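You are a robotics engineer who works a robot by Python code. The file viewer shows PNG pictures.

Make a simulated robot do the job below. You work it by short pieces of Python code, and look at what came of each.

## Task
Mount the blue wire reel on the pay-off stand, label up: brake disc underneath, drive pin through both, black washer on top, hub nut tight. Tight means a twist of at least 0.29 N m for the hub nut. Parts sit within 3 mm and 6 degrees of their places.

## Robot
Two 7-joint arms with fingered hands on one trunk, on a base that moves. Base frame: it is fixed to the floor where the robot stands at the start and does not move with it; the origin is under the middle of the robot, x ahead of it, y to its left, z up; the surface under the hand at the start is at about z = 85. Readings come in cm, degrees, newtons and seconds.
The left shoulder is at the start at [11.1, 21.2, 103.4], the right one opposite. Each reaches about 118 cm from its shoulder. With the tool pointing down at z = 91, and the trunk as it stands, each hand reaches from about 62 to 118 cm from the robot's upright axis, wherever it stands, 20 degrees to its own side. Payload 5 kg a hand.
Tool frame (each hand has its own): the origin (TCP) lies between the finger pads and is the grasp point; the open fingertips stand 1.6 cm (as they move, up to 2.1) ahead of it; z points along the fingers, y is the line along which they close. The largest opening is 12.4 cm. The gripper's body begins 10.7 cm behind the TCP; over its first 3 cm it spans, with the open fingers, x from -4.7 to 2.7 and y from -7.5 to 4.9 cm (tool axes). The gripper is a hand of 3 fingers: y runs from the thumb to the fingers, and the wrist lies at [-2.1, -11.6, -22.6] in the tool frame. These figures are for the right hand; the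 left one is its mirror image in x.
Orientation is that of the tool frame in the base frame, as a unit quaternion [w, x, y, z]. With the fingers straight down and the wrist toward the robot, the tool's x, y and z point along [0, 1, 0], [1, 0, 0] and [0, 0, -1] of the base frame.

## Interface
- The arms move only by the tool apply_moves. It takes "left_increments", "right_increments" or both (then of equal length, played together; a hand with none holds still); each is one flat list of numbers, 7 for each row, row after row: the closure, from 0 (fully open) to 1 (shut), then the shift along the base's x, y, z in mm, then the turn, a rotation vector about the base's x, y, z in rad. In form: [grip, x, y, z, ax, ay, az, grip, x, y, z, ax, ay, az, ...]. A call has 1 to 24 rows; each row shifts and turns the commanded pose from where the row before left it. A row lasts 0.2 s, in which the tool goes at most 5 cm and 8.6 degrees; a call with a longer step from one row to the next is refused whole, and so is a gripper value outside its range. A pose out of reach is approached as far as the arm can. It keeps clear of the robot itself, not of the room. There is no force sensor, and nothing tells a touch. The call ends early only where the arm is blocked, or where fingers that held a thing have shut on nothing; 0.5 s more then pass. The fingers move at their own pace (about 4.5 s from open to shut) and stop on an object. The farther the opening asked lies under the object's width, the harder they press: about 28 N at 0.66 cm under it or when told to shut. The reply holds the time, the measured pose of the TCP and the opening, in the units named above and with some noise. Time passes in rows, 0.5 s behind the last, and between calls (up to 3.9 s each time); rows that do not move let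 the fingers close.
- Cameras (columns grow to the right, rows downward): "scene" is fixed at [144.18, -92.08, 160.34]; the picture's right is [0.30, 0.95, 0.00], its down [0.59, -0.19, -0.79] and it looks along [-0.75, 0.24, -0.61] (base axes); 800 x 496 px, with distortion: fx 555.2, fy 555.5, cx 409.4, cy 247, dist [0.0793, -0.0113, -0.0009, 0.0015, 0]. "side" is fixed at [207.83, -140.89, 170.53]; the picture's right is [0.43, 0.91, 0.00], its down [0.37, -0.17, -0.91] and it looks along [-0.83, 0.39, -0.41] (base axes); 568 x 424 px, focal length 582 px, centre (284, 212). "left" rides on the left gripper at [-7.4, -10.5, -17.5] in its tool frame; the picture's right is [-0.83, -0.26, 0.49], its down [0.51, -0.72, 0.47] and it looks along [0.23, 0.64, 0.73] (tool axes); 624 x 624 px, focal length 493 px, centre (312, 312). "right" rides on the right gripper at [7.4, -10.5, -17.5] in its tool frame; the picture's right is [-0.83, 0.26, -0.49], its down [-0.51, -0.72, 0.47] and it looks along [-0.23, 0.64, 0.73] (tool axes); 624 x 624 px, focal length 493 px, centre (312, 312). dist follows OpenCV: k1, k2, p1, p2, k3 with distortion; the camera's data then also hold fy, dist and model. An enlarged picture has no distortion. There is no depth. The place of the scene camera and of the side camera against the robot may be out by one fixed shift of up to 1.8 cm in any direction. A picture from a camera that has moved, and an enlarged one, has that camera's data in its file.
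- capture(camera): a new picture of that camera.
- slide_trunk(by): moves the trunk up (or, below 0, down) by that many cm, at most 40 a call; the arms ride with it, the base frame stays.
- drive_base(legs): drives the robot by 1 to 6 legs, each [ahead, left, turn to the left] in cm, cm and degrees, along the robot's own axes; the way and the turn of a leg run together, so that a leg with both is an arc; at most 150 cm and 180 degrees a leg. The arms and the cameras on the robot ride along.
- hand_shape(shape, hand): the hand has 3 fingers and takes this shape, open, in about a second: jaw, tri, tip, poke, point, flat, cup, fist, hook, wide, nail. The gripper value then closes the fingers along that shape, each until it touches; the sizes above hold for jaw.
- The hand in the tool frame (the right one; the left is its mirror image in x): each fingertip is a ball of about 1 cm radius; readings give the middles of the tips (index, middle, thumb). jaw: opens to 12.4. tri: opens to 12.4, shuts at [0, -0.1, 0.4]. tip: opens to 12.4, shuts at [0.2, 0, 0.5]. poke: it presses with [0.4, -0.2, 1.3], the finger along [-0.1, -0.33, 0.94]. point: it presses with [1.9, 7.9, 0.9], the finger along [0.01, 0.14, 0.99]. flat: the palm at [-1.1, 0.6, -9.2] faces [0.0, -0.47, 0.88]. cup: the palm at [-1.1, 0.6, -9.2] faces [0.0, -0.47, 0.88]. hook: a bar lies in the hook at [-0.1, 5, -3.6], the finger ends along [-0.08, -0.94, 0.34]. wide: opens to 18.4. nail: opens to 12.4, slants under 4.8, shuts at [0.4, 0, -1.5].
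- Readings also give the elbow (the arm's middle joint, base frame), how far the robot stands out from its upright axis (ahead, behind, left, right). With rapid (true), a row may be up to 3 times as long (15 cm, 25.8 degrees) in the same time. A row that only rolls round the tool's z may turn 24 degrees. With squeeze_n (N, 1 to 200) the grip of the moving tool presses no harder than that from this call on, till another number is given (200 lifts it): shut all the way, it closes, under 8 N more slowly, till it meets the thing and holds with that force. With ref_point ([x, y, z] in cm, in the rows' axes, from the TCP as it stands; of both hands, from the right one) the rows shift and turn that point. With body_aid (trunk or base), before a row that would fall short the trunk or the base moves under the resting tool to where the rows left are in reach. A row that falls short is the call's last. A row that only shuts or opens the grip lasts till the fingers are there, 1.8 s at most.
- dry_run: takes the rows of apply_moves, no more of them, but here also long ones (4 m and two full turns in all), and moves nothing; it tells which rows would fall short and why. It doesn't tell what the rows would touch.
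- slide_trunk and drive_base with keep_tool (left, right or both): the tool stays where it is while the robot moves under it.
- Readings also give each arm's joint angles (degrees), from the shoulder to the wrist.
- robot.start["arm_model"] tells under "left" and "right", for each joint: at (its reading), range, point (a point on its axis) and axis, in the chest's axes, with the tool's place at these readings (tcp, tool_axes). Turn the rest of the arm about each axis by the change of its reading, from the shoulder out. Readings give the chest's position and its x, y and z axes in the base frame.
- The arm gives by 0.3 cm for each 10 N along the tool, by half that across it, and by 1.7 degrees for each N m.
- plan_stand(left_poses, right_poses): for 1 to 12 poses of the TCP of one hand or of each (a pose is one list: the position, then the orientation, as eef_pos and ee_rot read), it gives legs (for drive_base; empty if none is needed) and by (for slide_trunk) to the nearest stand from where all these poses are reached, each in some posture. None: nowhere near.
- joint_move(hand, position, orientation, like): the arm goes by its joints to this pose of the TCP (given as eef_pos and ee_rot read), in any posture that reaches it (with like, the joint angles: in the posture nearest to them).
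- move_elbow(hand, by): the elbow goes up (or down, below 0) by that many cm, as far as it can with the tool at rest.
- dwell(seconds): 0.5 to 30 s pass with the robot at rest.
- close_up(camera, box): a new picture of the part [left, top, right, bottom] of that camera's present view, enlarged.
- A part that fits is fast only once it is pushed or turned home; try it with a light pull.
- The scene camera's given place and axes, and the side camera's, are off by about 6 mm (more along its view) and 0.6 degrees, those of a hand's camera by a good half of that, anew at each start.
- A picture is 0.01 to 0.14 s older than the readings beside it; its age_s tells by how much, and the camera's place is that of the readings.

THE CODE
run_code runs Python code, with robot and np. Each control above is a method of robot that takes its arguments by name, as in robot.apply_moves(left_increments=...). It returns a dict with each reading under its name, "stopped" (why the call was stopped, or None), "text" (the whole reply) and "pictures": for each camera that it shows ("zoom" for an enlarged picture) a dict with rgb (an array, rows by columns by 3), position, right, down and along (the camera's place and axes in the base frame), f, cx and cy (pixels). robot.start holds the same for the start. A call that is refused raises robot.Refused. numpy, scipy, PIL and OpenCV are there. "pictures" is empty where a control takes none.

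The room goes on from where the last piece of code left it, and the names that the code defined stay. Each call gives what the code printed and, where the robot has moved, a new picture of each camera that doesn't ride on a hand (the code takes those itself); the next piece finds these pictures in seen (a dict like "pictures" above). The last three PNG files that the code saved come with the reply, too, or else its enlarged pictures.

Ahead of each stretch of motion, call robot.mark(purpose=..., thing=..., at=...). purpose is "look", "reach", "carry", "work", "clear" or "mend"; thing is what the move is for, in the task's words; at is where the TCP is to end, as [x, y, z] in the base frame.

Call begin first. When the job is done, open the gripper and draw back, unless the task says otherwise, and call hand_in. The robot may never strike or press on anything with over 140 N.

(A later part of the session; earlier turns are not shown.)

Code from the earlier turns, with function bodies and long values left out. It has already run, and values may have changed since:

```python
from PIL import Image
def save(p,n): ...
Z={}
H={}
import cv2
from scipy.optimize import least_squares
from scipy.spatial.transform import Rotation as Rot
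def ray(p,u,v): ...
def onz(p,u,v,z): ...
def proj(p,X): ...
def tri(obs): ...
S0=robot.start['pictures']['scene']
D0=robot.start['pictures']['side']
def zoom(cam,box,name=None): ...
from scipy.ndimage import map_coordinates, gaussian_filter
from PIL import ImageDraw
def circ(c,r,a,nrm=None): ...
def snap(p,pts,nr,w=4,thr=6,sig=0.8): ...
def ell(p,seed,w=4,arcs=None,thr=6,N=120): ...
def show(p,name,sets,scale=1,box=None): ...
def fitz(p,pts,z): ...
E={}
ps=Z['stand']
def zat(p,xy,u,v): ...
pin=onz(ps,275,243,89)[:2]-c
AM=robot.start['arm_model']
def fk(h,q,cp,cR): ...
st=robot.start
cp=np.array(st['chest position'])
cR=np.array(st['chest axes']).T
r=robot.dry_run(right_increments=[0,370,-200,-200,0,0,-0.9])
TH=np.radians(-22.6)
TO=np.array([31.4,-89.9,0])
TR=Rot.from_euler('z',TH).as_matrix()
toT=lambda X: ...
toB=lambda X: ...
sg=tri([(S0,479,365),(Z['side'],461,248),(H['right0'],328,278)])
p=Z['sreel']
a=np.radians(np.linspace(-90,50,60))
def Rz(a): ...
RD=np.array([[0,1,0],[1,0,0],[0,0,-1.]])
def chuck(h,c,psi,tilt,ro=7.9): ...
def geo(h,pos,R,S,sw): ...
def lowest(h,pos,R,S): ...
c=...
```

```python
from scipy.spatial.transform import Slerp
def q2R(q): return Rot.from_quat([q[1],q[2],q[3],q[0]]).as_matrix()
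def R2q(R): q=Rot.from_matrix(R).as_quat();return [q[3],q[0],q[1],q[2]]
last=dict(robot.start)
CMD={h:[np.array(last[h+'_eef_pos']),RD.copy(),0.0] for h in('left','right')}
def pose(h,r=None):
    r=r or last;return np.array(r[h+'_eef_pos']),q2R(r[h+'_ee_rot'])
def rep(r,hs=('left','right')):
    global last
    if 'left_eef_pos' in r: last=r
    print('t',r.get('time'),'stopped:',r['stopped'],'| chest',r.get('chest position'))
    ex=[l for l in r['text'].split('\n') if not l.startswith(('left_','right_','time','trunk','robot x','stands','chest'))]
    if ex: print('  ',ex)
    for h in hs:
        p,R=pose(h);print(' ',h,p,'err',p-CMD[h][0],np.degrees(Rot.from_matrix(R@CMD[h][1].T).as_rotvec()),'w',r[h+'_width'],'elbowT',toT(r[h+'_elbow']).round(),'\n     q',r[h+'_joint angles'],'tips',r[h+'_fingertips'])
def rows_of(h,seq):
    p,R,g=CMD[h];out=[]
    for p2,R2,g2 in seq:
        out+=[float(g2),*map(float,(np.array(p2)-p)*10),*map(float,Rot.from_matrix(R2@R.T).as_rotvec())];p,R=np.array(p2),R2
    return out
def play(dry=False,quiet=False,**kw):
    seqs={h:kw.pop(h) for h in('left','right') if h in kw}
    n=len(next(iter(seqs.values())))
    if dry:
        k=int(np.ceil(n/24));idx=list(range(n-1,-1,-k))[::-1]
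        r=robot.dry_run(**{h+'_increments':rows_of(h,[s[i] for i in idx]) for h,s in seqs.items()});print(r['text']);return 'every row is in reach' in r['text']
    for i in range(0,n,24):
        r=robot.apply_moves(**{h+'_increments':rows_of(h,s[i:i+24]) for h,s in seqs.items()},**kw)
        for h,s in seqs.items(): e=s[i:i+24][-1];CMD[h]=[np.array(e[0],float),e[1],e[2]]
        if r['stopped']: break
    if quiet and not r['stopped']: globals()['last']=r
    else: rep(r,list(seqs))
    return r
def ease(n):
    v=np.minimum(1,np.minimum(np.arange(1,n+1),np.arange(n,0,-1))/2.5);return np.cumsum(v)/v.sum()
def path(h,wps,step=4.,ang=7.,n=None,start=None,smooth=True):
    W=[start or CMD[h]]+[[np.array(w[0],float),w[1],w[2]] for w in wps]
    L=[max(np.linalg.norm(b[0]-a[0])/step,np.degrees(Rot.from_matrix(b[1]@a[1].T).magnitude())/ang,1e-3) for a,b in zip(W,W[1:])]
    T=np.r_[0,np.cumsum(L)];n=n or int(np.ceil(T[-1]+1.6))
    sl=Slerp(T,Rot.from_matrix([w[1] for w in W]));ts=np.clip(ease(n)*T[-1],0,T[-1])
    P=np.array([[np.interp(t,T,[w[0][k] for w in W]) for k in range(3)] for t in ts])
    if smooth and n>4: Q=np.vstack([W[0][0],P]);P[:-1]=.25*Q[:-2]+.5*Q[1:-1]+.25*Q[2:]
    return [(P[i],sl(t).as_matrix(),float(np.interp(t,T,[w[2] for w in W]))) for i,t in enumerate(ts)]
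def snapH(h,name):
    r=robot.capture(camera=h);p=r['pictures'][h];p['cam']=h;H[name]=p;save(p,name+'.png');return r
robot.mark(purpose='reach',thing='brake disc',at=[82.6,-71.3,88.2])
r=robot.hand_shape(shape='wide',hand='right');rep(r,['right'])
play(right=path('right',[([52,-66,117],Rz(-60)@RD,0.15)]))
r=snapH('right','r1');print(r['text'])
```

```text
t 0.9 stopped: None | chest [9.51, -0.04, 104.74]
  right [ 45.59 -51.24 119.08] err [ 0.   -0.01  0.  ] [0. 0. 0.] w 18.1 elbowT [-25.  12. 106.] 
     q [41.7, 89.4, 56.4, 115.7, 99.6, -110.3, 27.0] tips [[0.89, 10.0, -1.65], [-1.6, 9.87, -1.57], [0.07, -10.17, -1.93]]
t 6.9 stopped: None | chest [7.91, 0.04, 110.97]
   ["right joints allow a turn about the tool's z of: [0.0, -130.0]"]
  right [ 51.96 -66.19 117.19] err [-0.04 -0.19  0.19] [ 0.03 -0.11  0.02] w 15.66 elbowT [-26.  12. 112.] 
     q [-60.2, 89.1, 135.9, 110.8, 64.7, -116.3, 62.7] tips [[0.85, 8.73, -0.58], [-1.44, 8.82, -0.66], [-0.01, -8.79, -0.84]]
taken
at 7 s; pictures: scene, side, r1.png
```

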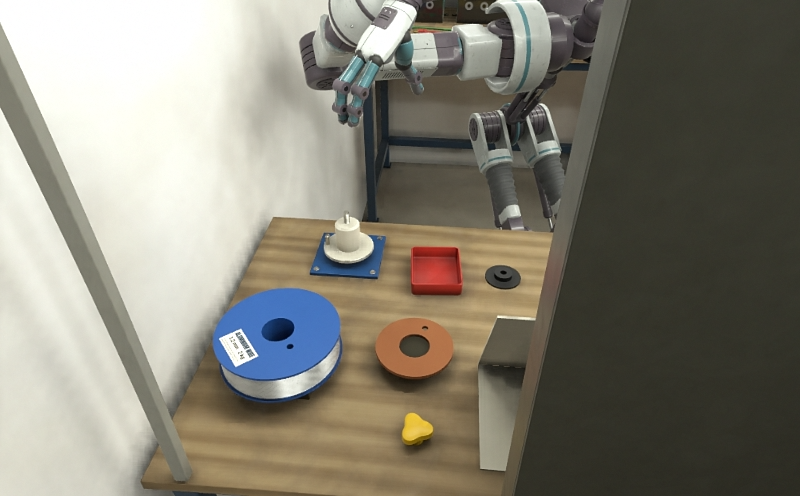

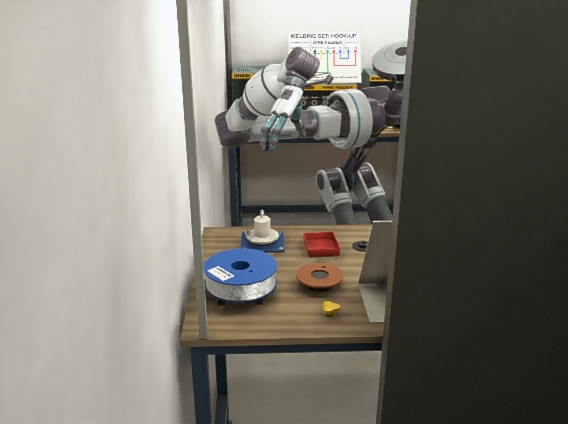

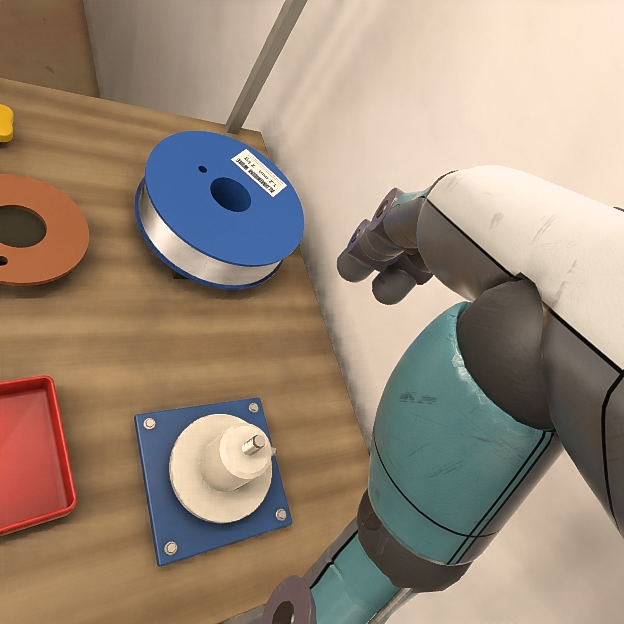

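```python
print([toT(onz(H['r1'],u,v,0)) for u,v in[(84,0),(100,95)]],toT(onz(H['r1'],260,132,85)),toT(onz(H['r1'],368,478,85)))
META={k:dict(cam='scene') for k in('stand','reel','disc','washer','nut','arm')};META.update({k:dict(cam='side') for k in('side','sreel','sw')})
def zoom(cam,box,name,view=None):
    p=robot.close_up(camera=cam,box=[int(b) for b in box])['pictures']['zoom'];Z[name]=p;save(p,name+'.png');META[name]=dict(cam=cam,view=view);return p
zoom('side',[290,255,350,300],'sdisc');zoom('side',[235,205,295,255],'sstand');zoom('scene',[310,40,440,140],'c1hand')
zoom('right',[0,160,130,290],'r1disc','r1');zoom('right',[125,115,315,305],'r1reel','r1');zoom('right',[120,385,310,575],'r1stand','r1');zoom('right',[325,190,445,310],'r1tips','r1')
for k in('r1disc','r1reel','r1stand','r1tips'): print(Z[k]['position'],Z[k]['along']*100)
```

```text
[array([223.87,  -2.26,   0.  ]), array([168.61,  -1.37,   0.  ])] [64.9   1.34 85.  ] [ 8.47  3.07 85.  ]
[ 53.07 -53.47 134.62] [ 12.26 -67.14 -73.08]
[ 53.07 -53.47 134.62] [ 12.26 -67.14 -73.08]
[ 53.07 -53.47 134.62] [ 12.26 -67.14 -73.08]
[ 53.07 -53.47 134.62] [ 12.26 -67.14 -73.08]
at 7 s; pictures: r1reel.png, r1stand.png, r1tips.png
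```

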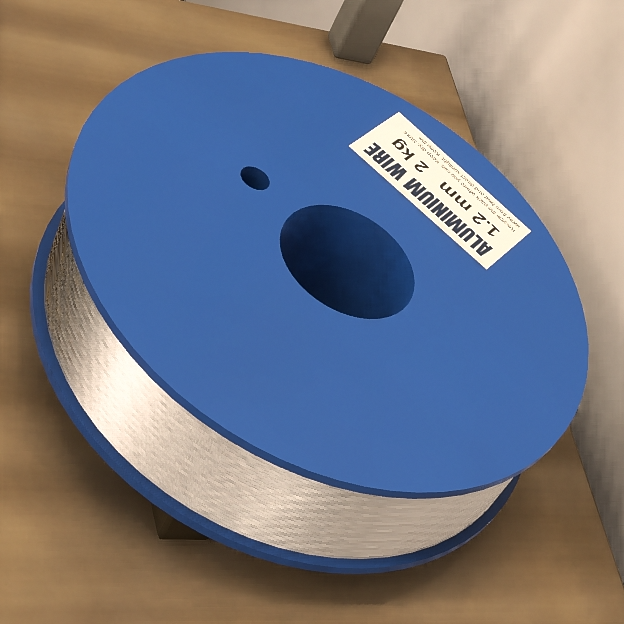

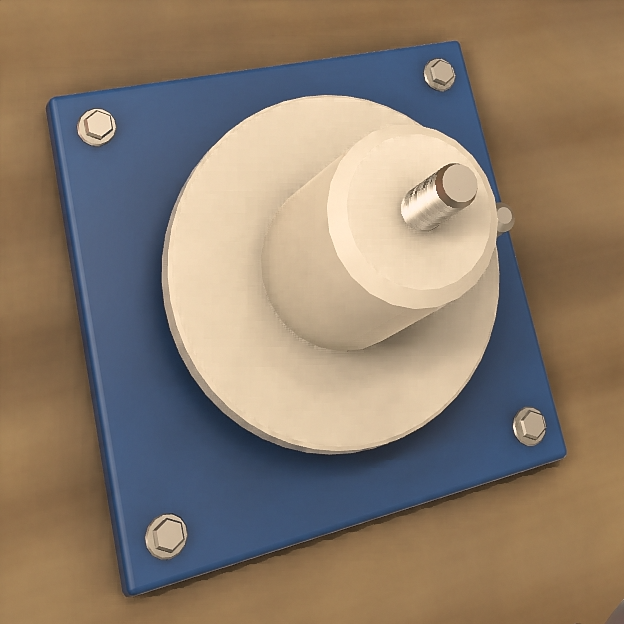

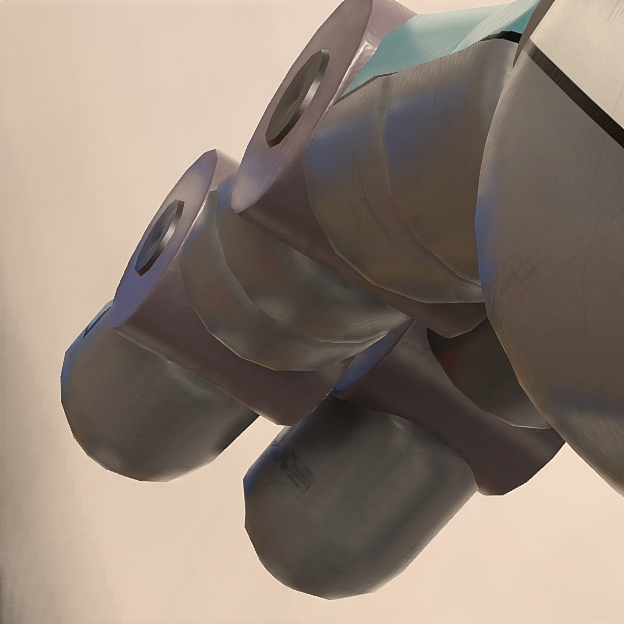

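View /workdir/runs/start0/sstand.png

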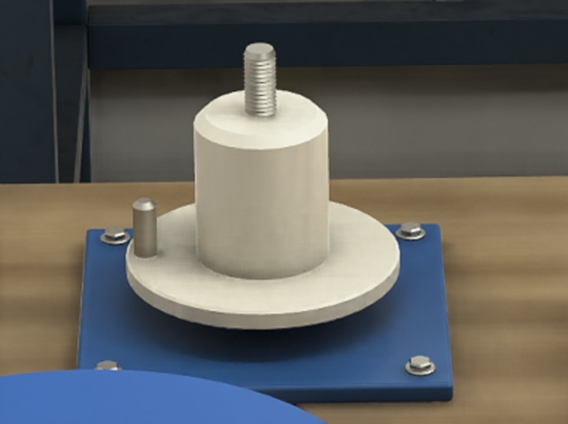

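View /workdir/runs/start0/c1hand.png

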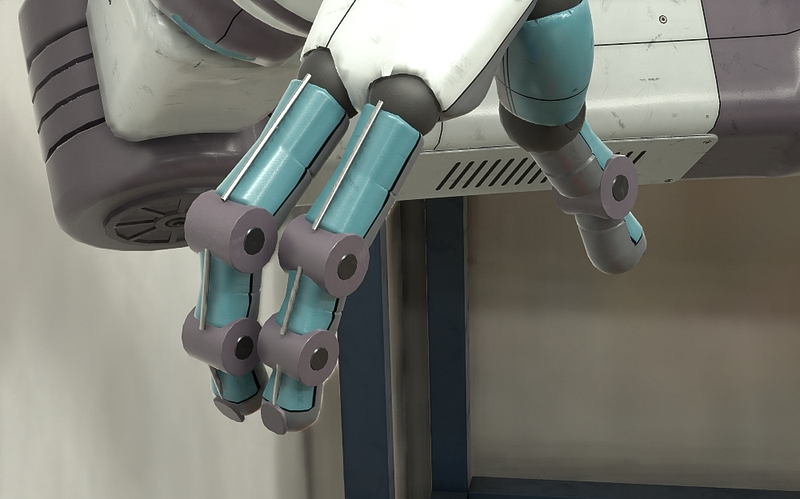

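```python
ST={'r1':r,'right0':robot.start}
TIP1=np.array(last['right_fingertips']);POSE1=pose('right')
robot.mark(purpose='reach',thing='brake disc',at=[82.6,-71.3,88.2])
seq=path('right',[([79,-69,108],Rz(-75)@RD,0.15)])
if play(dry=True,right=seq):
    play(right=seq)
```

```text
right hand would fall short: row 1, 2, 3, 4, 5, 6, 7, 8, 9 (row 1: joint 6 at its end (1 is at the shoulder); short by 1.9 cm and 1.0 degrees; another posture of the arm reaches the last pose; with body_aid the robot looks for a place from which the rows are in reach)
right fingertips at the last pose, as now bent (base frame): [[82.0, -77.3, 108.7], [79.8, -78.0, 108.7], [76.7, -60.6, 108.9]]
at 7 s; pictures: scene, side
```

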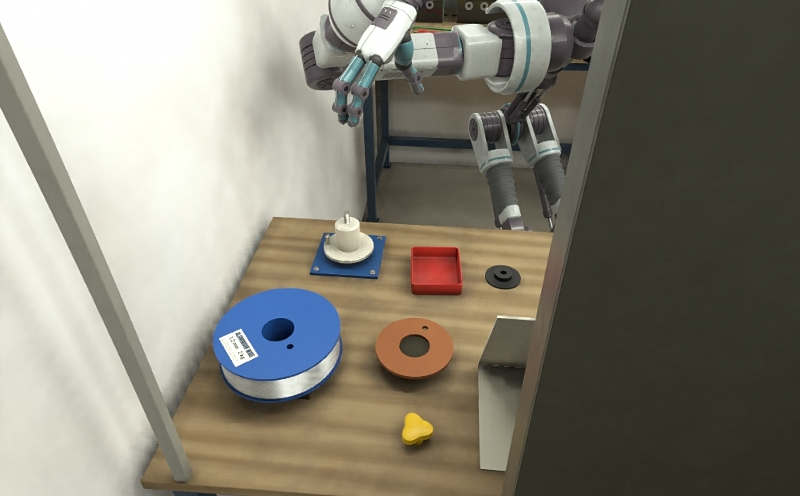

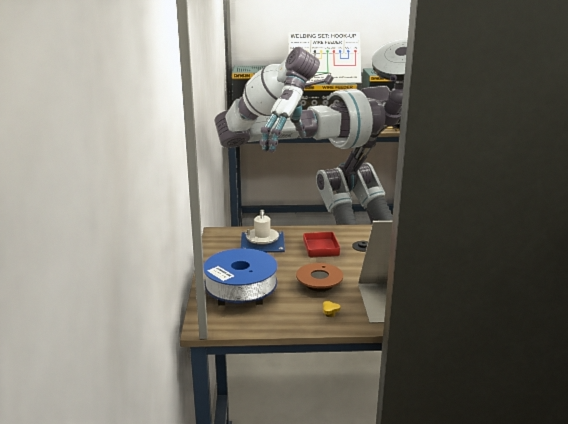

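```python
def chest(r=None):
    r=r or last;return np.array(r['chest position']),np.array(r['chest axes']).T
def swivel(h,P):
    s=1 if h=='left' else -1
    u=P[5]-P[1];u/=np.linalg.norm(u);dn=np.array([0,0,-1.]);dn-=u*(dn@u);dn/=np.linalg.norm(dn);out=np.cross(u,dn)*s;e=P[3]-P[1]
    return np.degrees(np.arctan2(e@out,e@dn))
def ik(h,pos,R,q0,sw=None,ch=None):
    cp,cR=ch or chest();rg=np.array(AM[h]['range'],float);q0=np.clip(q0,rg[:,0]+.1,rg[:,1]-.1)
    def f(q):
        P,Rq=fk(h,q,cp,cR)
        e=[*(P[7]-pos),*(30*cv2.Rodrigues(Rq@R.T)[0].ravel())]
        return np.r_[e,[(swivel(h,P)-sw)*.02] if sw is not None else (q-q0)*.003]
    r=least_squares(f,q0,bounds=(rg[:,0],rg[:,1]));return r.x,np.linalg.norm(r.fun[:6]),fk(h,r.x,cp,cR)[0]
q0=np.array(last['right_joint angles']);print(last['chest axes'],last['trunk travel left (down, up)'])
for sw in(40,55,70,85):
    q,e,P=ik('right',np.array([79,-69,108.]),Rz(-75)@RD,[80,50,20,70,70,-100,60],sw);print(sw,q,round(e,2),toT(P[3]))
    W=np.array([toT(fk('right',q0+(q-q0)*t,*chest())[0]) for t in np.linspace(0,1,8)]);print('  elbow n',W[:,3,1],'\n  tcp',W[:,7].round().tolist())
```

```text
[[0.8139, -0.0001, -0.581], [0.0, 1.0, -0.0001], [0.581, 0.0001, 0.8139]] [-28.8, 27.5]
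40 [ 109.14   55.29  -33.08   75.35   24.45 -115.     59.48] 0.02 [ -5.59  30.77 104.57]
  elbow n [11.66 10.14  9.62 10.83 14.08 19.09 25.03 30.77] 
  tcp [[10.0, 30.0, 117.0], [9.0, 20.0, 116.0], [9.0, 13.0, 112.0], [11.0, 9.0, 104.0], [15.0, 12.0, 97.0], [23.0, 19.0, 94.0], [30.0, 29.0, 97.0], [36.0, 38.0, 108.0]]
55 [ 113.61   58.45  -42.32   75.36   31.39 -113.02   63.65] 0.0 [ -6.45  29.02 106.83]
  elbow n [11.66 10.28  9.83 11.   14.05 18.68 24.04 29.02] 
  tcp [[10.0, 30.0, 117.0], [10.0, 21.0, 116.0], [10.0, 14.0, 111.0], [12.0, 12.0, 104.0], [17.0, 15.0, 97.0], [24.0, 22.0, 94.0], [31.0, 31.0, 98.0], [36.0, 38.0, 108.0]]
70 [ 128.5    63.54  -67.53   75.36   45.74 -107.09   71.55] 0.0 [ -8.4   26.2  112.46]
  elbow n [11.66 10.53 10.27 11.52 14.44 18.53 22.84 26.2 ] 
  tcp [[10.0, 30.0, 117.0], [11.0, 23.0, 115.0], [12.0, 18.0, 109.0], [15.0, 17.0, 102.0], [20.0, 21.0, 96.0], [26.0, 28.0, 95.0], [32.0, 35.0, 99.0], [36.0, 38.0, 108.0]]
85 [148.51  64.69 -97.69  75.35  58.7  -99.6   77.5 ] 0.0 [-10.29  25.01 118.63]
  elbow n [11.66 10.62 10.58 12.21 15.48 19.59 23.2  25.01] 
  tcp [[10.0, 30.0, 117.0], [11.0, 24.0, 113.0], [13.0, 21.0, 107.0], [17.0, 22.0, 99.0], [22.0, 28.0, 94.0], [28.0, 36.0, 93.0], [33.0, 40.0, 98.0], [36.0, 38.0, 108.0]]
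at 7 s; pictures: none, as the robot has not moved
```

```python
for tg,yw in(([62,-68,111],-65),([66,-68,111],-68),([70,-68,111],-70)):
  for sw in(62,72):
    q,e,P=ik('right',np.array(tg,float),Rz(yw)@RD,[80,50,20,70,70,-100,60],sw);print(tg,sw,q,round(e,2),toT(P[3]))
    W=np.array([toT(fk('right',q0+(q-q0)*t,*chest())[0]) for t in np.linspace(0,1,8)]);print('  elbow n',W[:,3,1].min().round(1),'wrist n',W[:,5,1].min().round(1),'tcp',W[:,7].round().tolist())
```

```text
[62, -68, 111] 62 [  99.54   79.71  -29.6   102.02   51.5  -114.92   64.38] 0.0 [-18.84  16.   108.12]
  elbow n 11.0 wrist n 30.1 tcp [[10.0, 30.0, 117.0], [10.0, 27.0, 116.0], [11.0, 25.0, 115.0], [12.0, 24.0, 112.0], [13.0, 25.0, 110.0], [15.0, 27.0, 109.0], [18.0, 29.0, 109.0], [20.0, 32.0, 111.0]]
[62, -68, 111] 72 [ 137.6    84.13  -73.31  102.02   58.51 -108.99   68.84] 0.0 [-21.16  14.52 112.57]
  elbow n 11.5 wrist n 32.6 tcp [[10.0, 30.0, 117.0], [11.0, 29.0, 116.0], [12.0, 28.0, 114.0], [13.0, 28.0, 112.0], [15.0, 29.0, 110.0], [17.0, 31.0, 110.0], [19.0, 32.0, 110.0], [20.0, 32.0, 111.0]]
[66, -68, 111] 62 [ 111.48   75.72  -42.68   96.54   48.7  -115.     66.28] 0.0 [-15.75  18.37 108.95]
  elbow n 10.8 wrist n 27.7 tcp [[10.0, 30.0, 117.0], [10.0, 26.0, 116.0], [11.0, 23.0, 114.0], [12.0, 22.0, 110.0], [15.0, 24.0, 108.0], [18.0, 27.0, 107.0], [21.0, 30.0, 108.0], [24.0, 34.0, 111.0]]
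[66, -68, 111] 72 [ 134.03   79.02  -70.41   96.54   55.5  -110.01   70.49] 0.0 [-17.62  16.98 112.85]
  elbow n 11.1 wrist n 29.8 tcp [[10.0, 30.0, 117.0], [11.0, 27.0, 115.0], [12.0, 26.0, 113.0], [14.0, 25.0, 110.0], [16.0, 27.0, 107.0], [19.0, 30.0, 107.0], [22.0, 33.0, 108.0], [24.0, 34.0, 111.0]]
[70, -68, 111] 62 [ 116.01   70.95  -47.3    90.59   45.17 -114.89   66.4 ] 0.0 [-12.7   21.15 109.23]
  elbow n 10.5 wrist n 24.8 tcp [[10.0, 30.0, 117.0], [10.0, 25.0, 116.0], [11.0, 21.0, 113.0], [12.0, 20.0, 108.0], [16.0, 22.0, 105.0], [20.0, 26.0, 104.0], [24.0, 31.0, 106.0], [27.0, 35.0, 111.0]]
[70, -68, 111] 72 [ 135.1    74.28  -72.55   90.59   53.56 -109.52   71.37] 0.0 [-14.64  19.52 113.59]
  elbow n 10.9 wrist n 27.1 tcp [[10.0, 30.0, 117.0], [11.0, 26.0, 115.0], [12.0, 23.0, 112.0], [14.0, 23.0, 107.0], [17.0, 26.0, 104.0], [21.0, 30.0, 104.0], [25.0, 34.0, 106.0], [27.0, 35.0, 111.0]]
at 7 s; pictures: none, as the robot has not moved
```

```python
def jmove(h,pos,R,like):
    r=robot.joint_move(hand=h,position=[float(x) for x in pos],orientation=[float(x) for x in R2q(R)],like=[float(x) for x in like]);CMD[h][:2]=[np.array(pos,float),R];rep(r,[h]);return r
r=jmove('right',[66,-68,111],Rz(-68)@RD,[134,79,-70,96.5,55.5,-110,70.5])
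if not r['stopped'] and r['right_joint angles'][0]>0:
    r=robot.slide_trunk(by=25,keep_tool='both');rep(r);print(r['chest axes'],r['trunk travel left (down, up)'],r['stands out'])
ST['r2']=snapH('right','r2')
```

```text
t 18.2 stopped: None | chest [7.96, 0.02, 110.93]
  right [ 66.05 -67.96 110.97] err [ 0.05  0.04 -0.03] [ 0.27 -0.18  0.15] w 15.66 elbowT [-17.  17. 111.] 
     q [122.4, 78.1, -56.5, 96.8, 52.9, -112.1, 68.9] tips [[0.75, 8.64, -0.79], [-1.44, 8.82, -0.66], [0.03, -8.89, -0.82]]
t 22.9 stopped: None | chest [0.66, -0.05, 135.87]
  left [ 68.07 -13.69 121.42] err [ 0.08 -0.06 -0.02] [0.   0.16 0.  ] w 12.35 elbowT [-30. 119. 138.] 
     q [105.7, 17.0, -83.1, 101.9, -122.5, 92.8, -97.9] tips [[-0.91, 7.05, 0.42], [1.59, 7.23, 0.49], [-0.01, -7.26, 0.17]]
  right [ 65.99 -67.95 110.75] err [-0.01  0.05 -0.25] [ 0.09  0.13 -0.1 ] w 15.66 elbowT [-23.  15. 133.] 
     q [91.1, 77.4, -78.6, 94.0, 50.8, -86.9, 85.2] tips [[0.75, 8.64, -0.79], [-1.44, 8.82, -0.66], [0.03, -8.89, -0.82]]
[[0.9752, 0.0001, -0.2213], [-0.0001, 1.0, 0.0001], [0.2213, 0.0, 0.9752]] [-53.8, 2.6] [77.6, 26.0, 38.7, 79.0]
at 23 s; pictures: scene, side, r2.png
```

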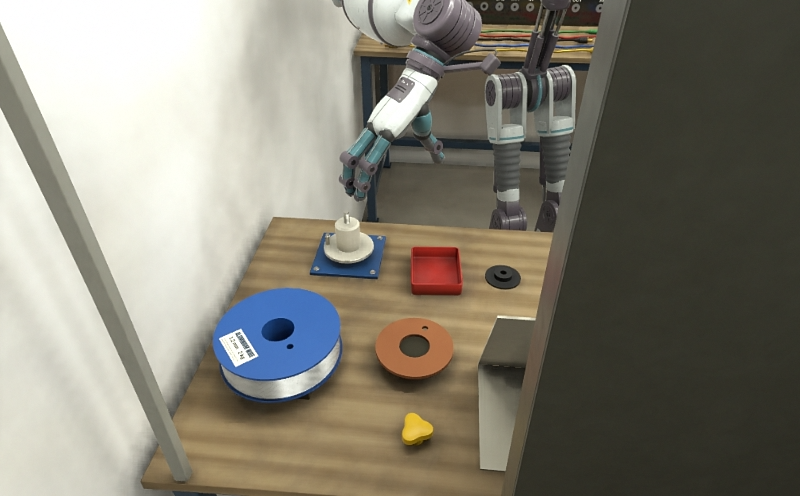

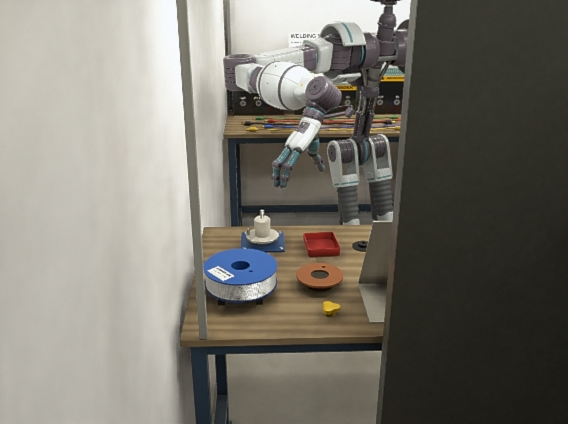

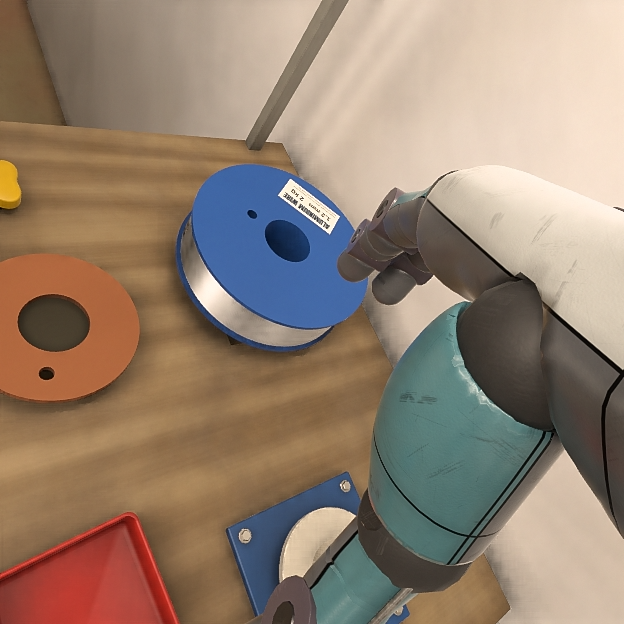

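```python
zoom('right',[0,245,165,410],'r2disc','r2');zoom('right',[170,155,375,360],'r2reel','r2');zoom('right',[215,455,375,615],'r2stand','r2');zoom('scene',[330,130,450,210],'c2hand');zoom('side',[265,140,335,195],'s2hand')
TIP2=np.array(last['right_fingertips']);POSE2=pose('right')
Z['right0']=H['right0'];META['right0']=dict(cam='right',view='right0')
PR={}  # name -> [value, prior mean, prior sigma]
def par(n,v,s=50): v=np.atleast_1d(np.array(v,float));PR[n]=[v.copy(),v.copy(),np.ones(len(v))*s]
g=lambda n:PR[n][0]
par('shift',[0,0,0],1.0)
for c in('scene','side'): par(c,[0]*6,np.array([.5,.5,.9,.5,.5,.5]))
for c in('left','right'): par(c,[0]*6,np.array([.3,.3,.45,.3,.3,.3]))
par('f',[0]*4,0.003)
def cor(k,meta=None):
    p=dict(Z[k] if isinstance(k,str) else k);m=meta or META[k];c=m['cam']
    A=np.array([p['right'],p['down'],p['along']]).T;U,_,V=np.linalg.svd(A);A=U@V;x=g(c)
    pos=np.array(p['position'])+A@x[:3];A=A@cv2.Rodrigues(np.radians(x[3:]))[0]
    if c in('scene','side'): pos=pos+g('shift')
    if m.get('view') and 'v_'+m['view'] in PR:
        y=g('v_'+m['view']);pos=pos+y[:3];A=cv2.Rodrigues(np.radians(y[3:]))[0]@A
    k=1+g('f')[['scene','side','left','right'].index(c)]
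    p.update(position=pos,right=A[:,0],down=A[:,1],along=A[:,2],f=p['f']*k)
    if 'fy' in p: p['fy']=p['fy']*k
    return p
def addview(v): par('v_'+v,[0]*6,np.array([.04]*3+[.08]*3))
for v in('right0','r1','r2'): addview(v)
par('reel',[77.6,-93,94,17]);par('reelD',[10,2.6,.54,4.45]);par('disc',[83,-71.5,89,137]);par('discD',[6.6,2.6,.54,4.45,.6])
par('stand',[53,-76,89.5,-114]);par('standD',[5.1,.6,8.4,2.25,4.45,2.5,5.4]);par('washer',[68,-47.5,85.4]);par('washerD',[3.6,.4,.65,1.8,1.0]);par('plate',[85.8,-22.6,5.8])
pol=lambda r,a,z=0:np.array([r*np.cos(np.radians(a)),r*np.sin(np.radians(a)),z]);up=lambda z:np.array([0,0,z*1.])
def feat(n):
    o,_,k=n.partition('_')
    if o[:4] in('reel','disc'):
        x=g(o);D=g(o[:4]+'D')
        return dict(top=lambda:(x[:3],D[0]),bore=lambda:(x[:3],D[1]),hole=lambda:(x[:3]+pol(D[3],x[3]),D[2]),bot=lambda:(x[:3]-up(D[4]),D[0]))[k]()
    x=g('stand');D=g('standD')
    if n=='plat_top': return x[:3],D[0]
    if n=='plat_bot': return x[:3]-up(D[1]),D[0]
    if n=='spin': return x[:3]+up(D[6]),D[5]
    if n=='stud': return x[:3]+up(D[2])
    if n=='pin': return x[:3]+pol(D[4],x[3],D[3])
    if o=='bolt': P=g('plate');return np.r_[x[:2],P[0]]+pol(P[2]*2**.5,P[1]+45+90*int(k))
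    x=g('washer');D=g('washerD')
    return dict(top=(x,D[0]),bot=(x-up(D[1]),D[0]),hole=(x+up(D[4]),D[2]),boss=(x+up(D[4]),D[3]))[k]
def cres(p,pts,c,r,nrm=np.array([0,0,1.])):
    d=np.outer((pts[:,0]-p['cx'])/p['f'],p['right'])+np.outer((pts[:,1]-p['cy'])/p['f'],p['down'])+p['along']
    X=p['position']+d*(((c-p['position'])@nrm)/(d@nrm))[:,None]-c;L=np.linalg.norm(X,axis=1);u=X/L[:,None]
    a=proj(p,c+u*r);b=proj(p,c+u*r+np.cross(nrm,u)*.01)-a;b/=np.linalg.norm(b,axis=1)[:,None];e=pts-a
    return e[:,0]*b[:,1]-e[:,1]*b[:,0]
F0=dict(scene=555,side=582,left=493,right=493)
PT=[]
def solve(verbose=True):
    names=list(PR);ix=np.cumsum([0]+[len(PR[n][0]) for n in names])
    def f(x,out=False):
        for i,n in enumerate(names): PR[n][0]=x[ix[i]:ix[i+1]]
        C={k:cor(k) for k in {k for k,_ in E}|{o[0] for o in PT}};res=[]
        for (k,n),pts in E.items():
            pts=pts[::max(1,len(pts)//30)];zf=C[k]['f']/F0[META[k]['cam']];e=cres(C[k],pts,*feat(n))/zf
            if out and np.sqrt((e**2).mean())>.25: print(k,n,np.sqrt((e**2).mean()).round(2))
            res.append(e/.15*np.sqrt(5/len(pts)))
        for k,n,uv,s in PT:
            zf=C[k]['f']/F0[META[k]['cam']];e=(proj(C[k],feat(n) if isinstance(n,str) else n)[0]-uv)/zf
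            if out and np.abs(e).max()>.4: print(k,n,e)
            res.append(e/s)
        return np.concatenate(res+[(PR[n][0]-PR[n][1])/PR[n][2] for n in names])
    r=least_squares(f,np.concatenate([PR[n][0] for n in names]),loss='soft_l1',f_scale=2,max_nfev=25,x_scale='jac');f(r.x,verbose)
    sd=np.sqrt(np.diag(np.linalg.inv(r.jac.T@r.jac)))
    if verbose:
        for i,n in enumerate(names): print(n,PR[n][0],'+-',sd[ix[i]:ix[i+1]])
def auto(k,n,arcs=None,w=6,N=90,thr=4):
    c,r=feat(n);E[k,n]=ell(Z[k],proj(cor(k),circ(c,r,np.linspace(0,6.2,20))),w=w,arcs=arcs,N=N,thr=thr)
E['r1reel','reel_top']=ell(Z['r1reel'],[(66,185),(225,52),(588,360),(430,492),(200,405),(450,120),(110,90),(540,457)],w=3)
E['r1reel','reel_bore']=ell(Z['r1reel'],[(280,242),(322,205),(414,280),(372,319),(305,290),(385,230)])
E['r1reel','reel_hole']=ell(Z['r1reel'],[(240,173),(249,166),(270,183),(261,190),(246,185),(264,171)],w=3,N=40)
E['r1stand','plat_top']=ell(Z['r1stand'],[(168,262),(325,95),(499,285),(340,451),(215,395),(215,140),(455,395)],w=3,arcs=[(10,280)],thr=3)
E['r1stand','spin']=ell(Z['r1stand'],[(328,210),(405,124),(497,225),(418,309),(352,277),(350,150)],w=3,arcs=[(60,220)],thr=3)
E['stand','spin']=ell(Z['stand'],[(315,137),(384,96),(452,133),(384,173),(335,163),(435,160)],w=3,arcs=[(10,170)],thr=3)
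E['sstand','plat_top']=ell(Z['sstand'],[(126,258),(263,198),(400,254),(265,314),(170,299),(360,295)],w=3,arcs=[(325,180)],thr=3)
PT+=[('r1stand','stud',(460,183),.2),('stand','stud',(379,65.5),.2),('sstand','stud',(259.5,47.5),.2),('r1stand','pin',(504,215.5),.3),('stand','pin',(271,194.5),.3),('sstand','pin',(144.5,200.5),.3)]
PT+=[('r1stand','bolt_%d'%i,uv,.3) for i,uv in enumerate([(98.5,124.5),(170,536.5),(533.5,425),(442,72)])]+[('stand','bolt_%d'%i,uv,.3) for i,uv in [(0,(524.5,394)),(1,(564.5,205.5)),(3,(211.5,375))]]+[('sstand','bolt_%d'%i,uv,.3) for i,uv in [(0,(420.5,360)),(1,(411,226))]]
T1=POSE1[0]+TIP1@POSE1[1].T
PT+=[('c1hand',T1[0],(292,405),.7),('c1hand',T1[1],(237,394),1),('c1hand',T1[2],(617,246),.7),('r1tips',T1[0],(143,398),1.5),('r1tips',T1[1],(330,514),1.5)]
import time;t=time.time();solve();print(time.time()-t)
T2=POSE2[0]+TIP2@POSE2[1].T
def ballpts(p,c,r=1.):
    v=c-p['position'];v/=np.linalg.norm(v);a=np.cross(v,[0,0,1]);a/=np.linalg.norm(a);b=np.cross(v,a);t=np.linspace(0,6.28,30)
    return proj(p,c+r*(np.outer(np.cos(t),a)+np.outer(np.sin(t),b)))
for k,T in(('c2hand',T2),('s2hand',T2),('r1tips',T1)): show(Z[k],'o_'+k+'.png',[ballpts(cor(k),c) for c in T])
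```

```text
c1hand [ 57.06 -73.32 117.78] [-0.09  0.71]
c1hand [ 55.12 -74.55 117.85] [ 1.16 -1.28]
r1tips [ 57.06 -73.32 117.78] [0.26 0.73]
r1tips [ 55.12 -74.55 117.85] [-0.21 -0.99]
shift [-0.05  0.18 -0.71] +- [0.75 0.54 0.51]
scene [-0.25  0.02  0.42  0.14  0.6  -0.1 ] +- [0.38 0.37 0.62 0.11 0.17 0.14]
side [ 0.3   0.07  0.03  0.39  0.02 -0.05] +- [0.41 0.39 0.77 0.11 0.18 0.18]
left [-0. -0. -0.  0.  0. -0.] +- [0.3  0.3  0.45 0.3  0.3  0.3 ]
right [-0.06 -0.14  0.    0.08  0.06 -0.1 ] +- [0.09 0.09 0.21 0.13 0.13 0.16]
f [0. 0. 0. 0.] +- [0. 0. 0. 0.]
v_right0 [-0. -0.  0.  0.  0.  0.] +- [0.04 0.04 0.04 0.08 0.08 0.08]
v_r1 [ 0.   -0.    0.   -0.01  0.    0.01] +- [0.04 0.04 0.04 0.08 0.08 0.08]
v_r2 [-0.  0.  0. -0. -0.  0.] +- [0.04 0.04 0.04 0.08 0.08 0.08]
reel [ 77.41 -92.11  93.52  16.93] +- [0.18 0.18 0.2  0.26]
reelD [9.96 2.6  0.54 4.43] +- [0.07 0.02 0.01 0.03]
disc [ 83.42 -70.83  88.83 136.98] +- [31.57 11.1  36.9   0.34]
discD [6.55 2.59 0.54 4.42 0.6 ] +- [3.43 1.36 0.28 2.31 0.31]
stand [  52.23  -74.9    88.13 -113.24] +- [0.07 0.09 0.23 0.42]
standD [5.18 0.61 8.46 2.3  4.43 2.5  5.47] +- [0.04 0.03 0.07 0.06 0.05 0.02 0.05]
washer [ 68.33 -46.8   85.5 ] +- [32.81 19.68 32.13]
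washerD [3.58 0.4  0.65 1.79 1.  ] +- [1.56 0.18 0.28 0.78 0.44]
plate [ 86.38 -22.95   5.79] +- [0.25 0.22 0.04]
3.7807834148406982
at 23 s; pictures: o_c2hand.png, o_s2hand.png, o_r1tips.png
```

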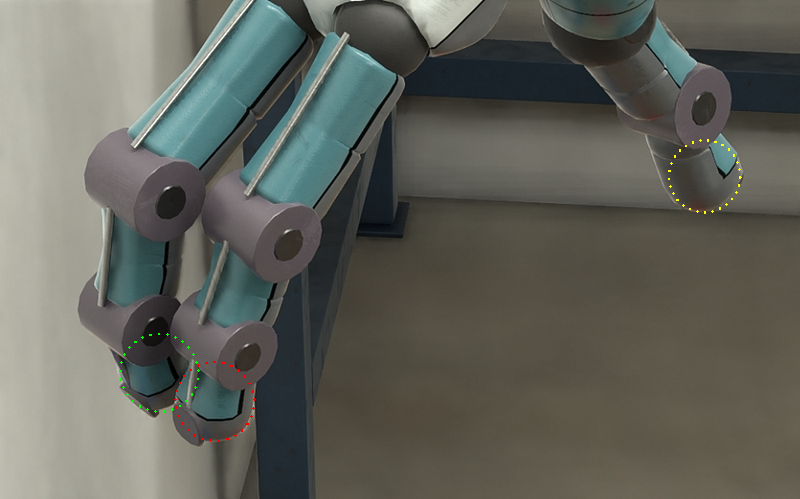

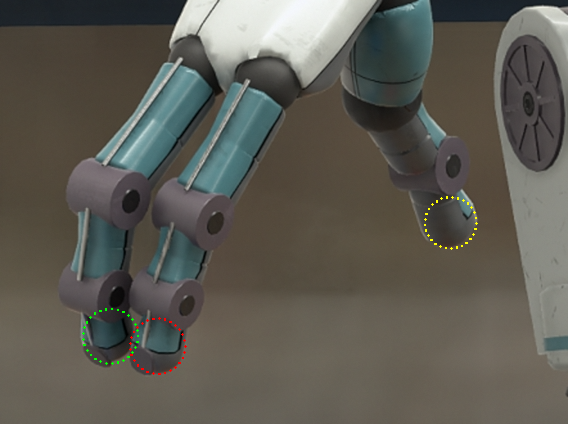

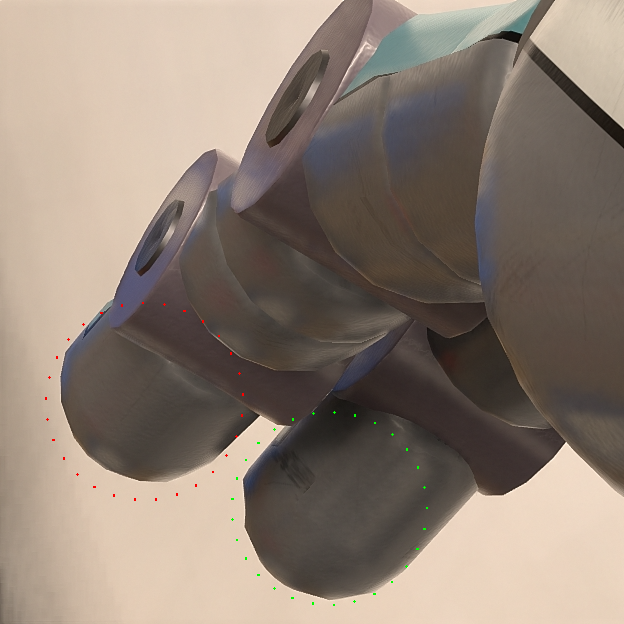

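```python
PT+=[('c2hand',T2[2],(704,175),.6),('s2hand',T2[2],(449,222),.5),('s2hand',T2[0],(156,347),.6),('c2hand',T2[0],(215,403),.8)]
PR['disc'][0][:3]=tri([(cor('disc'),397,229),(cor(H['r2'],META['r2disc']),54,322)])[0];print(g('disc'))
for k in('r2disc','sdisc'):
    auto(k,'disc_bore',w=10,thr=8)
solve(False)
auto('r2disc','disc_top',arcs=[(225,60)],w=3);auto('sdisc','disc_top',w=3);auto('r1disc','disc_top',arcs=[(270,30)],w=4)
for k in('r2disc','sdisc'): auto(k,'disc_bore',w=3);auto(k,'disc_hole',w=3,N=40)
auto('r2reel','reel_top',arcs=[(60,345)],w=4);auto('r2reel','reel_bore');auto('r2reel','reel_hole',w=4,N=40)
E['right0','w_top']=ell(Z['right0'],[(164,323),(190,299),(222,328),(196,353),(173,343),(213,308)],w=2,arcs=[(200,30)])
E['side','w_top']=np.zeros((0,2));del E['side','w_top']
solve()
for k in('r2disc','sdisc','r2reel'): show(Z[k],'o_'+k+'.png',[v for (a,b),v in E.items() if a==k])
```

```text
[ 83.36 -70.79  88.66 136.98]
c1hand [ 57.06 -73.32 117.78] [-0.09  0.71]
c1hand [ 55.12 -74.55 117.85] [ 1.18 -1.27]
c1hand [ 47.55 -58.58 118.03] [-0.54  0.03]
r1tips [ 57.06 -73.32 117.78] [0.09 0.74]
r1tips [ 55.12 -74.55 117.85] [-0.42 -1.04]
c2hand [ 69.91 -75.69 111.52] [ 0.01 -0.44]
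shift [ 0.15  0.07 -0.62] +- [0.59 0.47 0.46]
scene [-0.23  0.02  0.41  0.14  0.62 -0.07] +- [0.37 0.35 0.59 0.08 0.14 0.11]
side [ 0.27  0.08 -0.17  0.39  0.04 -0.03] +- [0.39 0.36 0.66 0.08 0.15 0.1 ]
left [-0. -0. -0.  0.  0.  0.] +- [0.3  0.3  0.45 0.3  0.3  0.3 ]
right [-0.04 -0.11 -0.02  0.09  0.02 -0.09] +- [0.07 0.08 0.13 0.1  0.1  0.13]
f [ 0. -0.  0. -0.] +- [0. 0. 0. 0.]
v_right0 [-0.   -0.   -0.   -0.    0.01 -0.  ] +- [0.04 0.04 0.04 0.07 0.08 0.08]
v_r1 [ 0.02 -0.01  0.01 -0.02 -0.01 -0.02] +- [0.04 0.04 0.04 0.06 0.06 0.06]
v_r2 [-0.02  0.01 -0.01  0.01  0.01  0.03] +- [0.04 0.04 0.04 0.06 0.06 0.06]
reel [ 77.47 -92.18  93.48  16.9 ] +- [0.1  0.1  0.1  0.21]
reelD [9.99 2.6  0.54 4.45] +- [0.04 0.01 0.01 0.02]
disc [ 83.34 -70.79  88.57 136.87] +- [0.1  0.09 0.11 0.2 ]
discD [6.59 2.61 0.55 4.44 0.6 ] +- [0.02 0.01 0.01 0.02 0.03]
stand [  52.24  -74.91   88.06 -113.26] +- [0.06 0.06 0.12 0.4 ]
standD [5.19 0.61 8.49 2.31 4.43 2.51 5.49] +- [0.02 0.03 0.04 0.06 0.04 0.02 0.04]
washer [ 68.48 -46.8   85.51] +- [0.11 0.1  0.12]
washerD [3.59 0.4  0.65 1.8  1.  ] +- [0.02 0.03 0.02 0.02 0.03]
plate [ 86.31 -22.98   5.8 ] +- [0.12 0.19 0.02]
at 23 s; pictures: o_r2disc.png, o_sdisc.png, o_r2reel.png
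```

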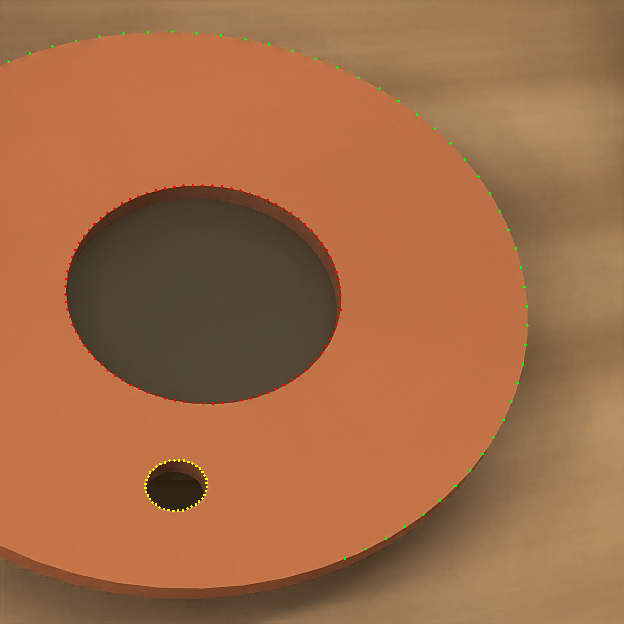

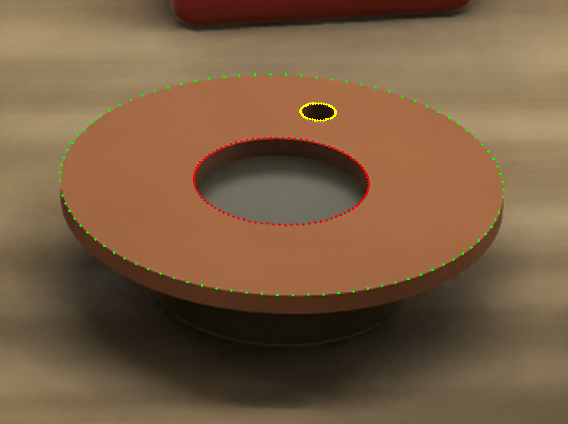

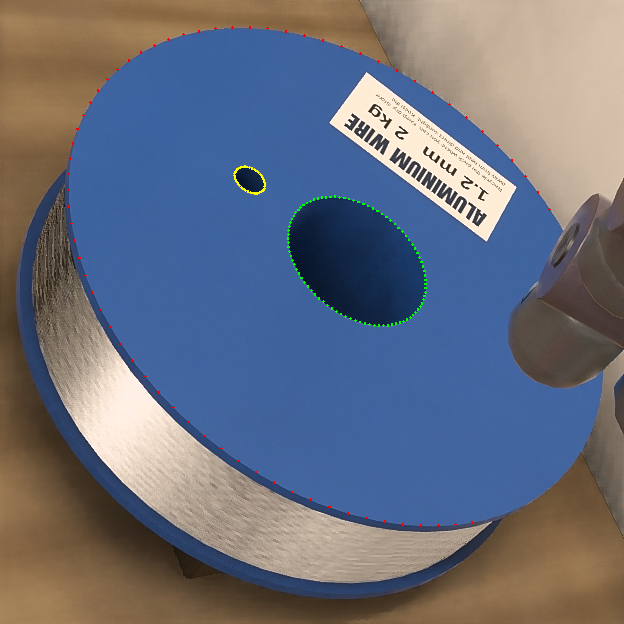

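```python
Rg=Rz(-75)@RD;pg=np.r_[g('disc')[:2],0]+Rg@[0.16,0,0]
seq=path('right',[(pg+up(97),Rg,0.19),(pg+up(88.3),Rg,0.19)],step=3.5)
if play(dry=True,right=seq):
    play(right=seq)
ST['r3']=snapH('right','r3');zoom('scene',[345,290,485,390],'c3');zoom('side',[280,240,360,300],'s3')
p,R=pose('right');print(p+np.array(last['right_fingertips'])@R.T)
```

```text
every row is in reach
right fingertips at the last pose, as now bent (base frame): [[86.5, -78.9, 89.0], [84.3, -79.6, 88.9], [81.2, -62.1, 89.1]]
t 25.6 stopped: None | chest [0.62, -0.04, 135.87]
   ["right joints allow a turn about the tool's z of: [20.0, -80.0]"]
  right [ 83.51 -70.82  88.3 ] err [ 0.02 -0.07  0.  ] [-0.21 -0.14  0.06] w 15.07 elbowT [ -9.  36. 123.] 
     q [81.4, 45.6, -81.0, 41.0, 46.5, -65.6, 83.4] tips [[0.91, 8.42, -0.35], [-1.5, 8.4, -0.23], [-0.01, -8.47, -0.6]]
[[ 86.58 -78.71  88.69]
 [ 84.24 -79.32  88.56]
 [ 81.3  -62.64  88.86]]
at 26 s; pictures: scene, side, r3.png, c3.png, s3.png
```

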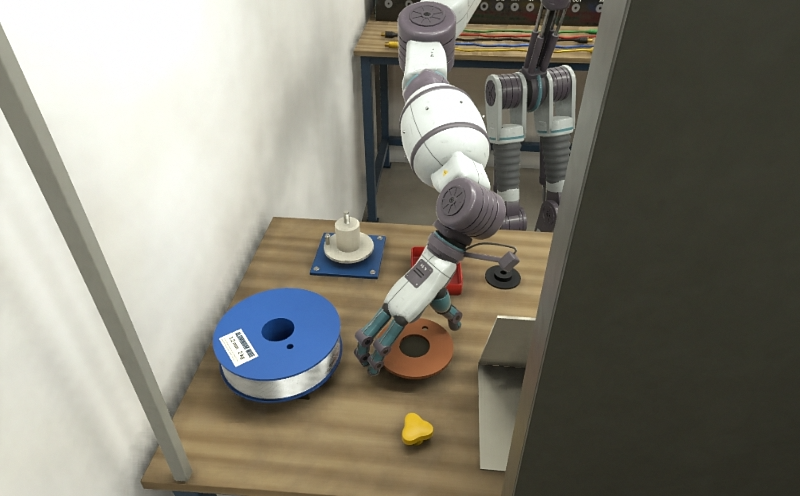

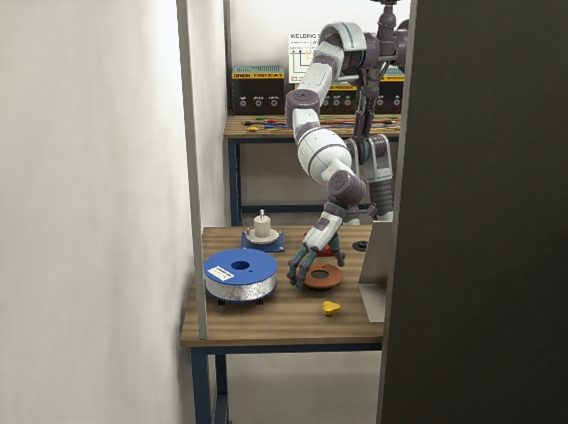

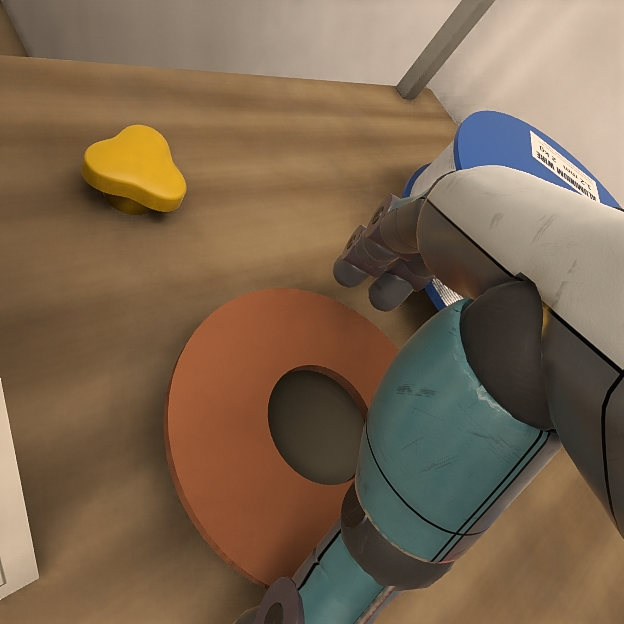

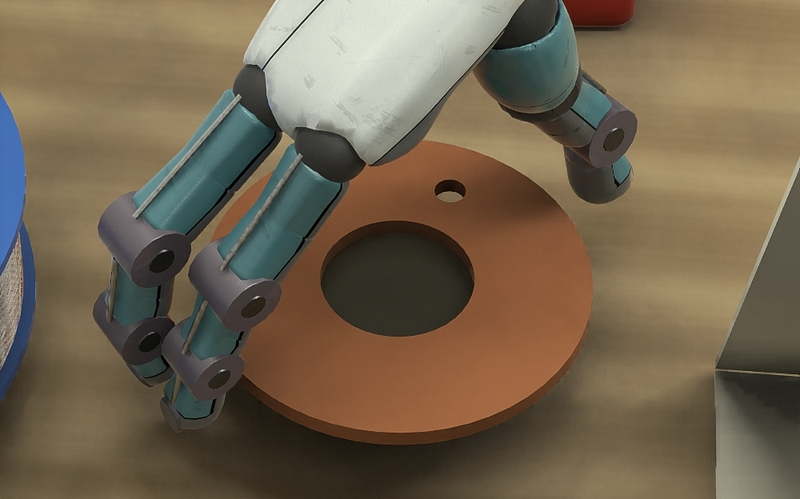

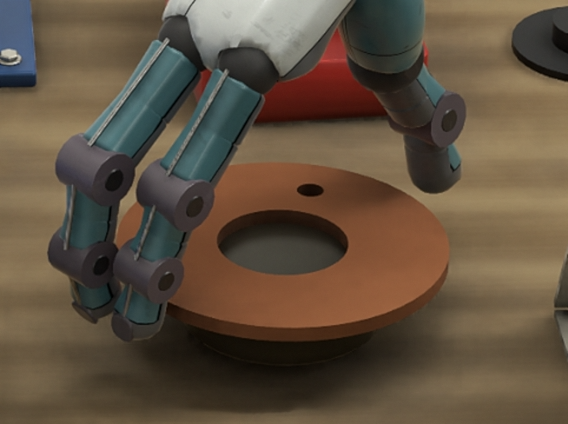

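```python
addview('r3');zoom('right',[70,105,200,235],'r3nut','r3');zoom('right',[130,275,460,605],'r3disc','r3')
auto('r3disc','disc_top',arcs=[(130,300)],w=5);auto('r3disc','disc_bore',arcs=[(70,310)],w=5)
T3=p+np.array(last['right_fingertips'])@R.T
PT+=[('c3',T3[2],(601,172),.6),('s3',T3[2],(435,167),.5)]
solve(False);print(g('disc'),g('stand'),g('reel'),g('right'))
def hold(h,n,grip=None): return [(CMD[h][0],CMD[h][1],CMD[h][2] if grip is None else grip)]*n
play(right=hold('right',1,1.0),squeeze_n=14)
snapH('right','r4');zoom('scene',[345,290,485,390],'c4');zoom('side',[280,240,360,300],'s4')
```

```text
[ 83.4  -70.83  88.51 136.89] [  52.24  -74.95   88.   -113.28] [ 77.51 -92.25  93.43  16.88] [-0.03 -0.11  0.04  0.09  0.01 -0.07]
t 27.4 stopped: None | chest [0.55, -0.07, 136.01]
   ["right joints allow a turn about the tool's z of: [20.0, -80.0]"]
  right [ 83.47 -70.77  88.35] err [-0.02 -0.02  0.05] [-0.11 -0.01  0.06] w 12.65 elbowT [-10.  36. 123.] 
     q [81.4, 45.6, -81.0, 41.1, 46.6, -65.6, 83.4] tips [[0.96, 7.27, 0.3], [-1.51, 7.13, 0.5], [0.05, -7.45, 0.13]]
at 27 s; pictures: scene, side, r4.png, c4.png, s4.png
```

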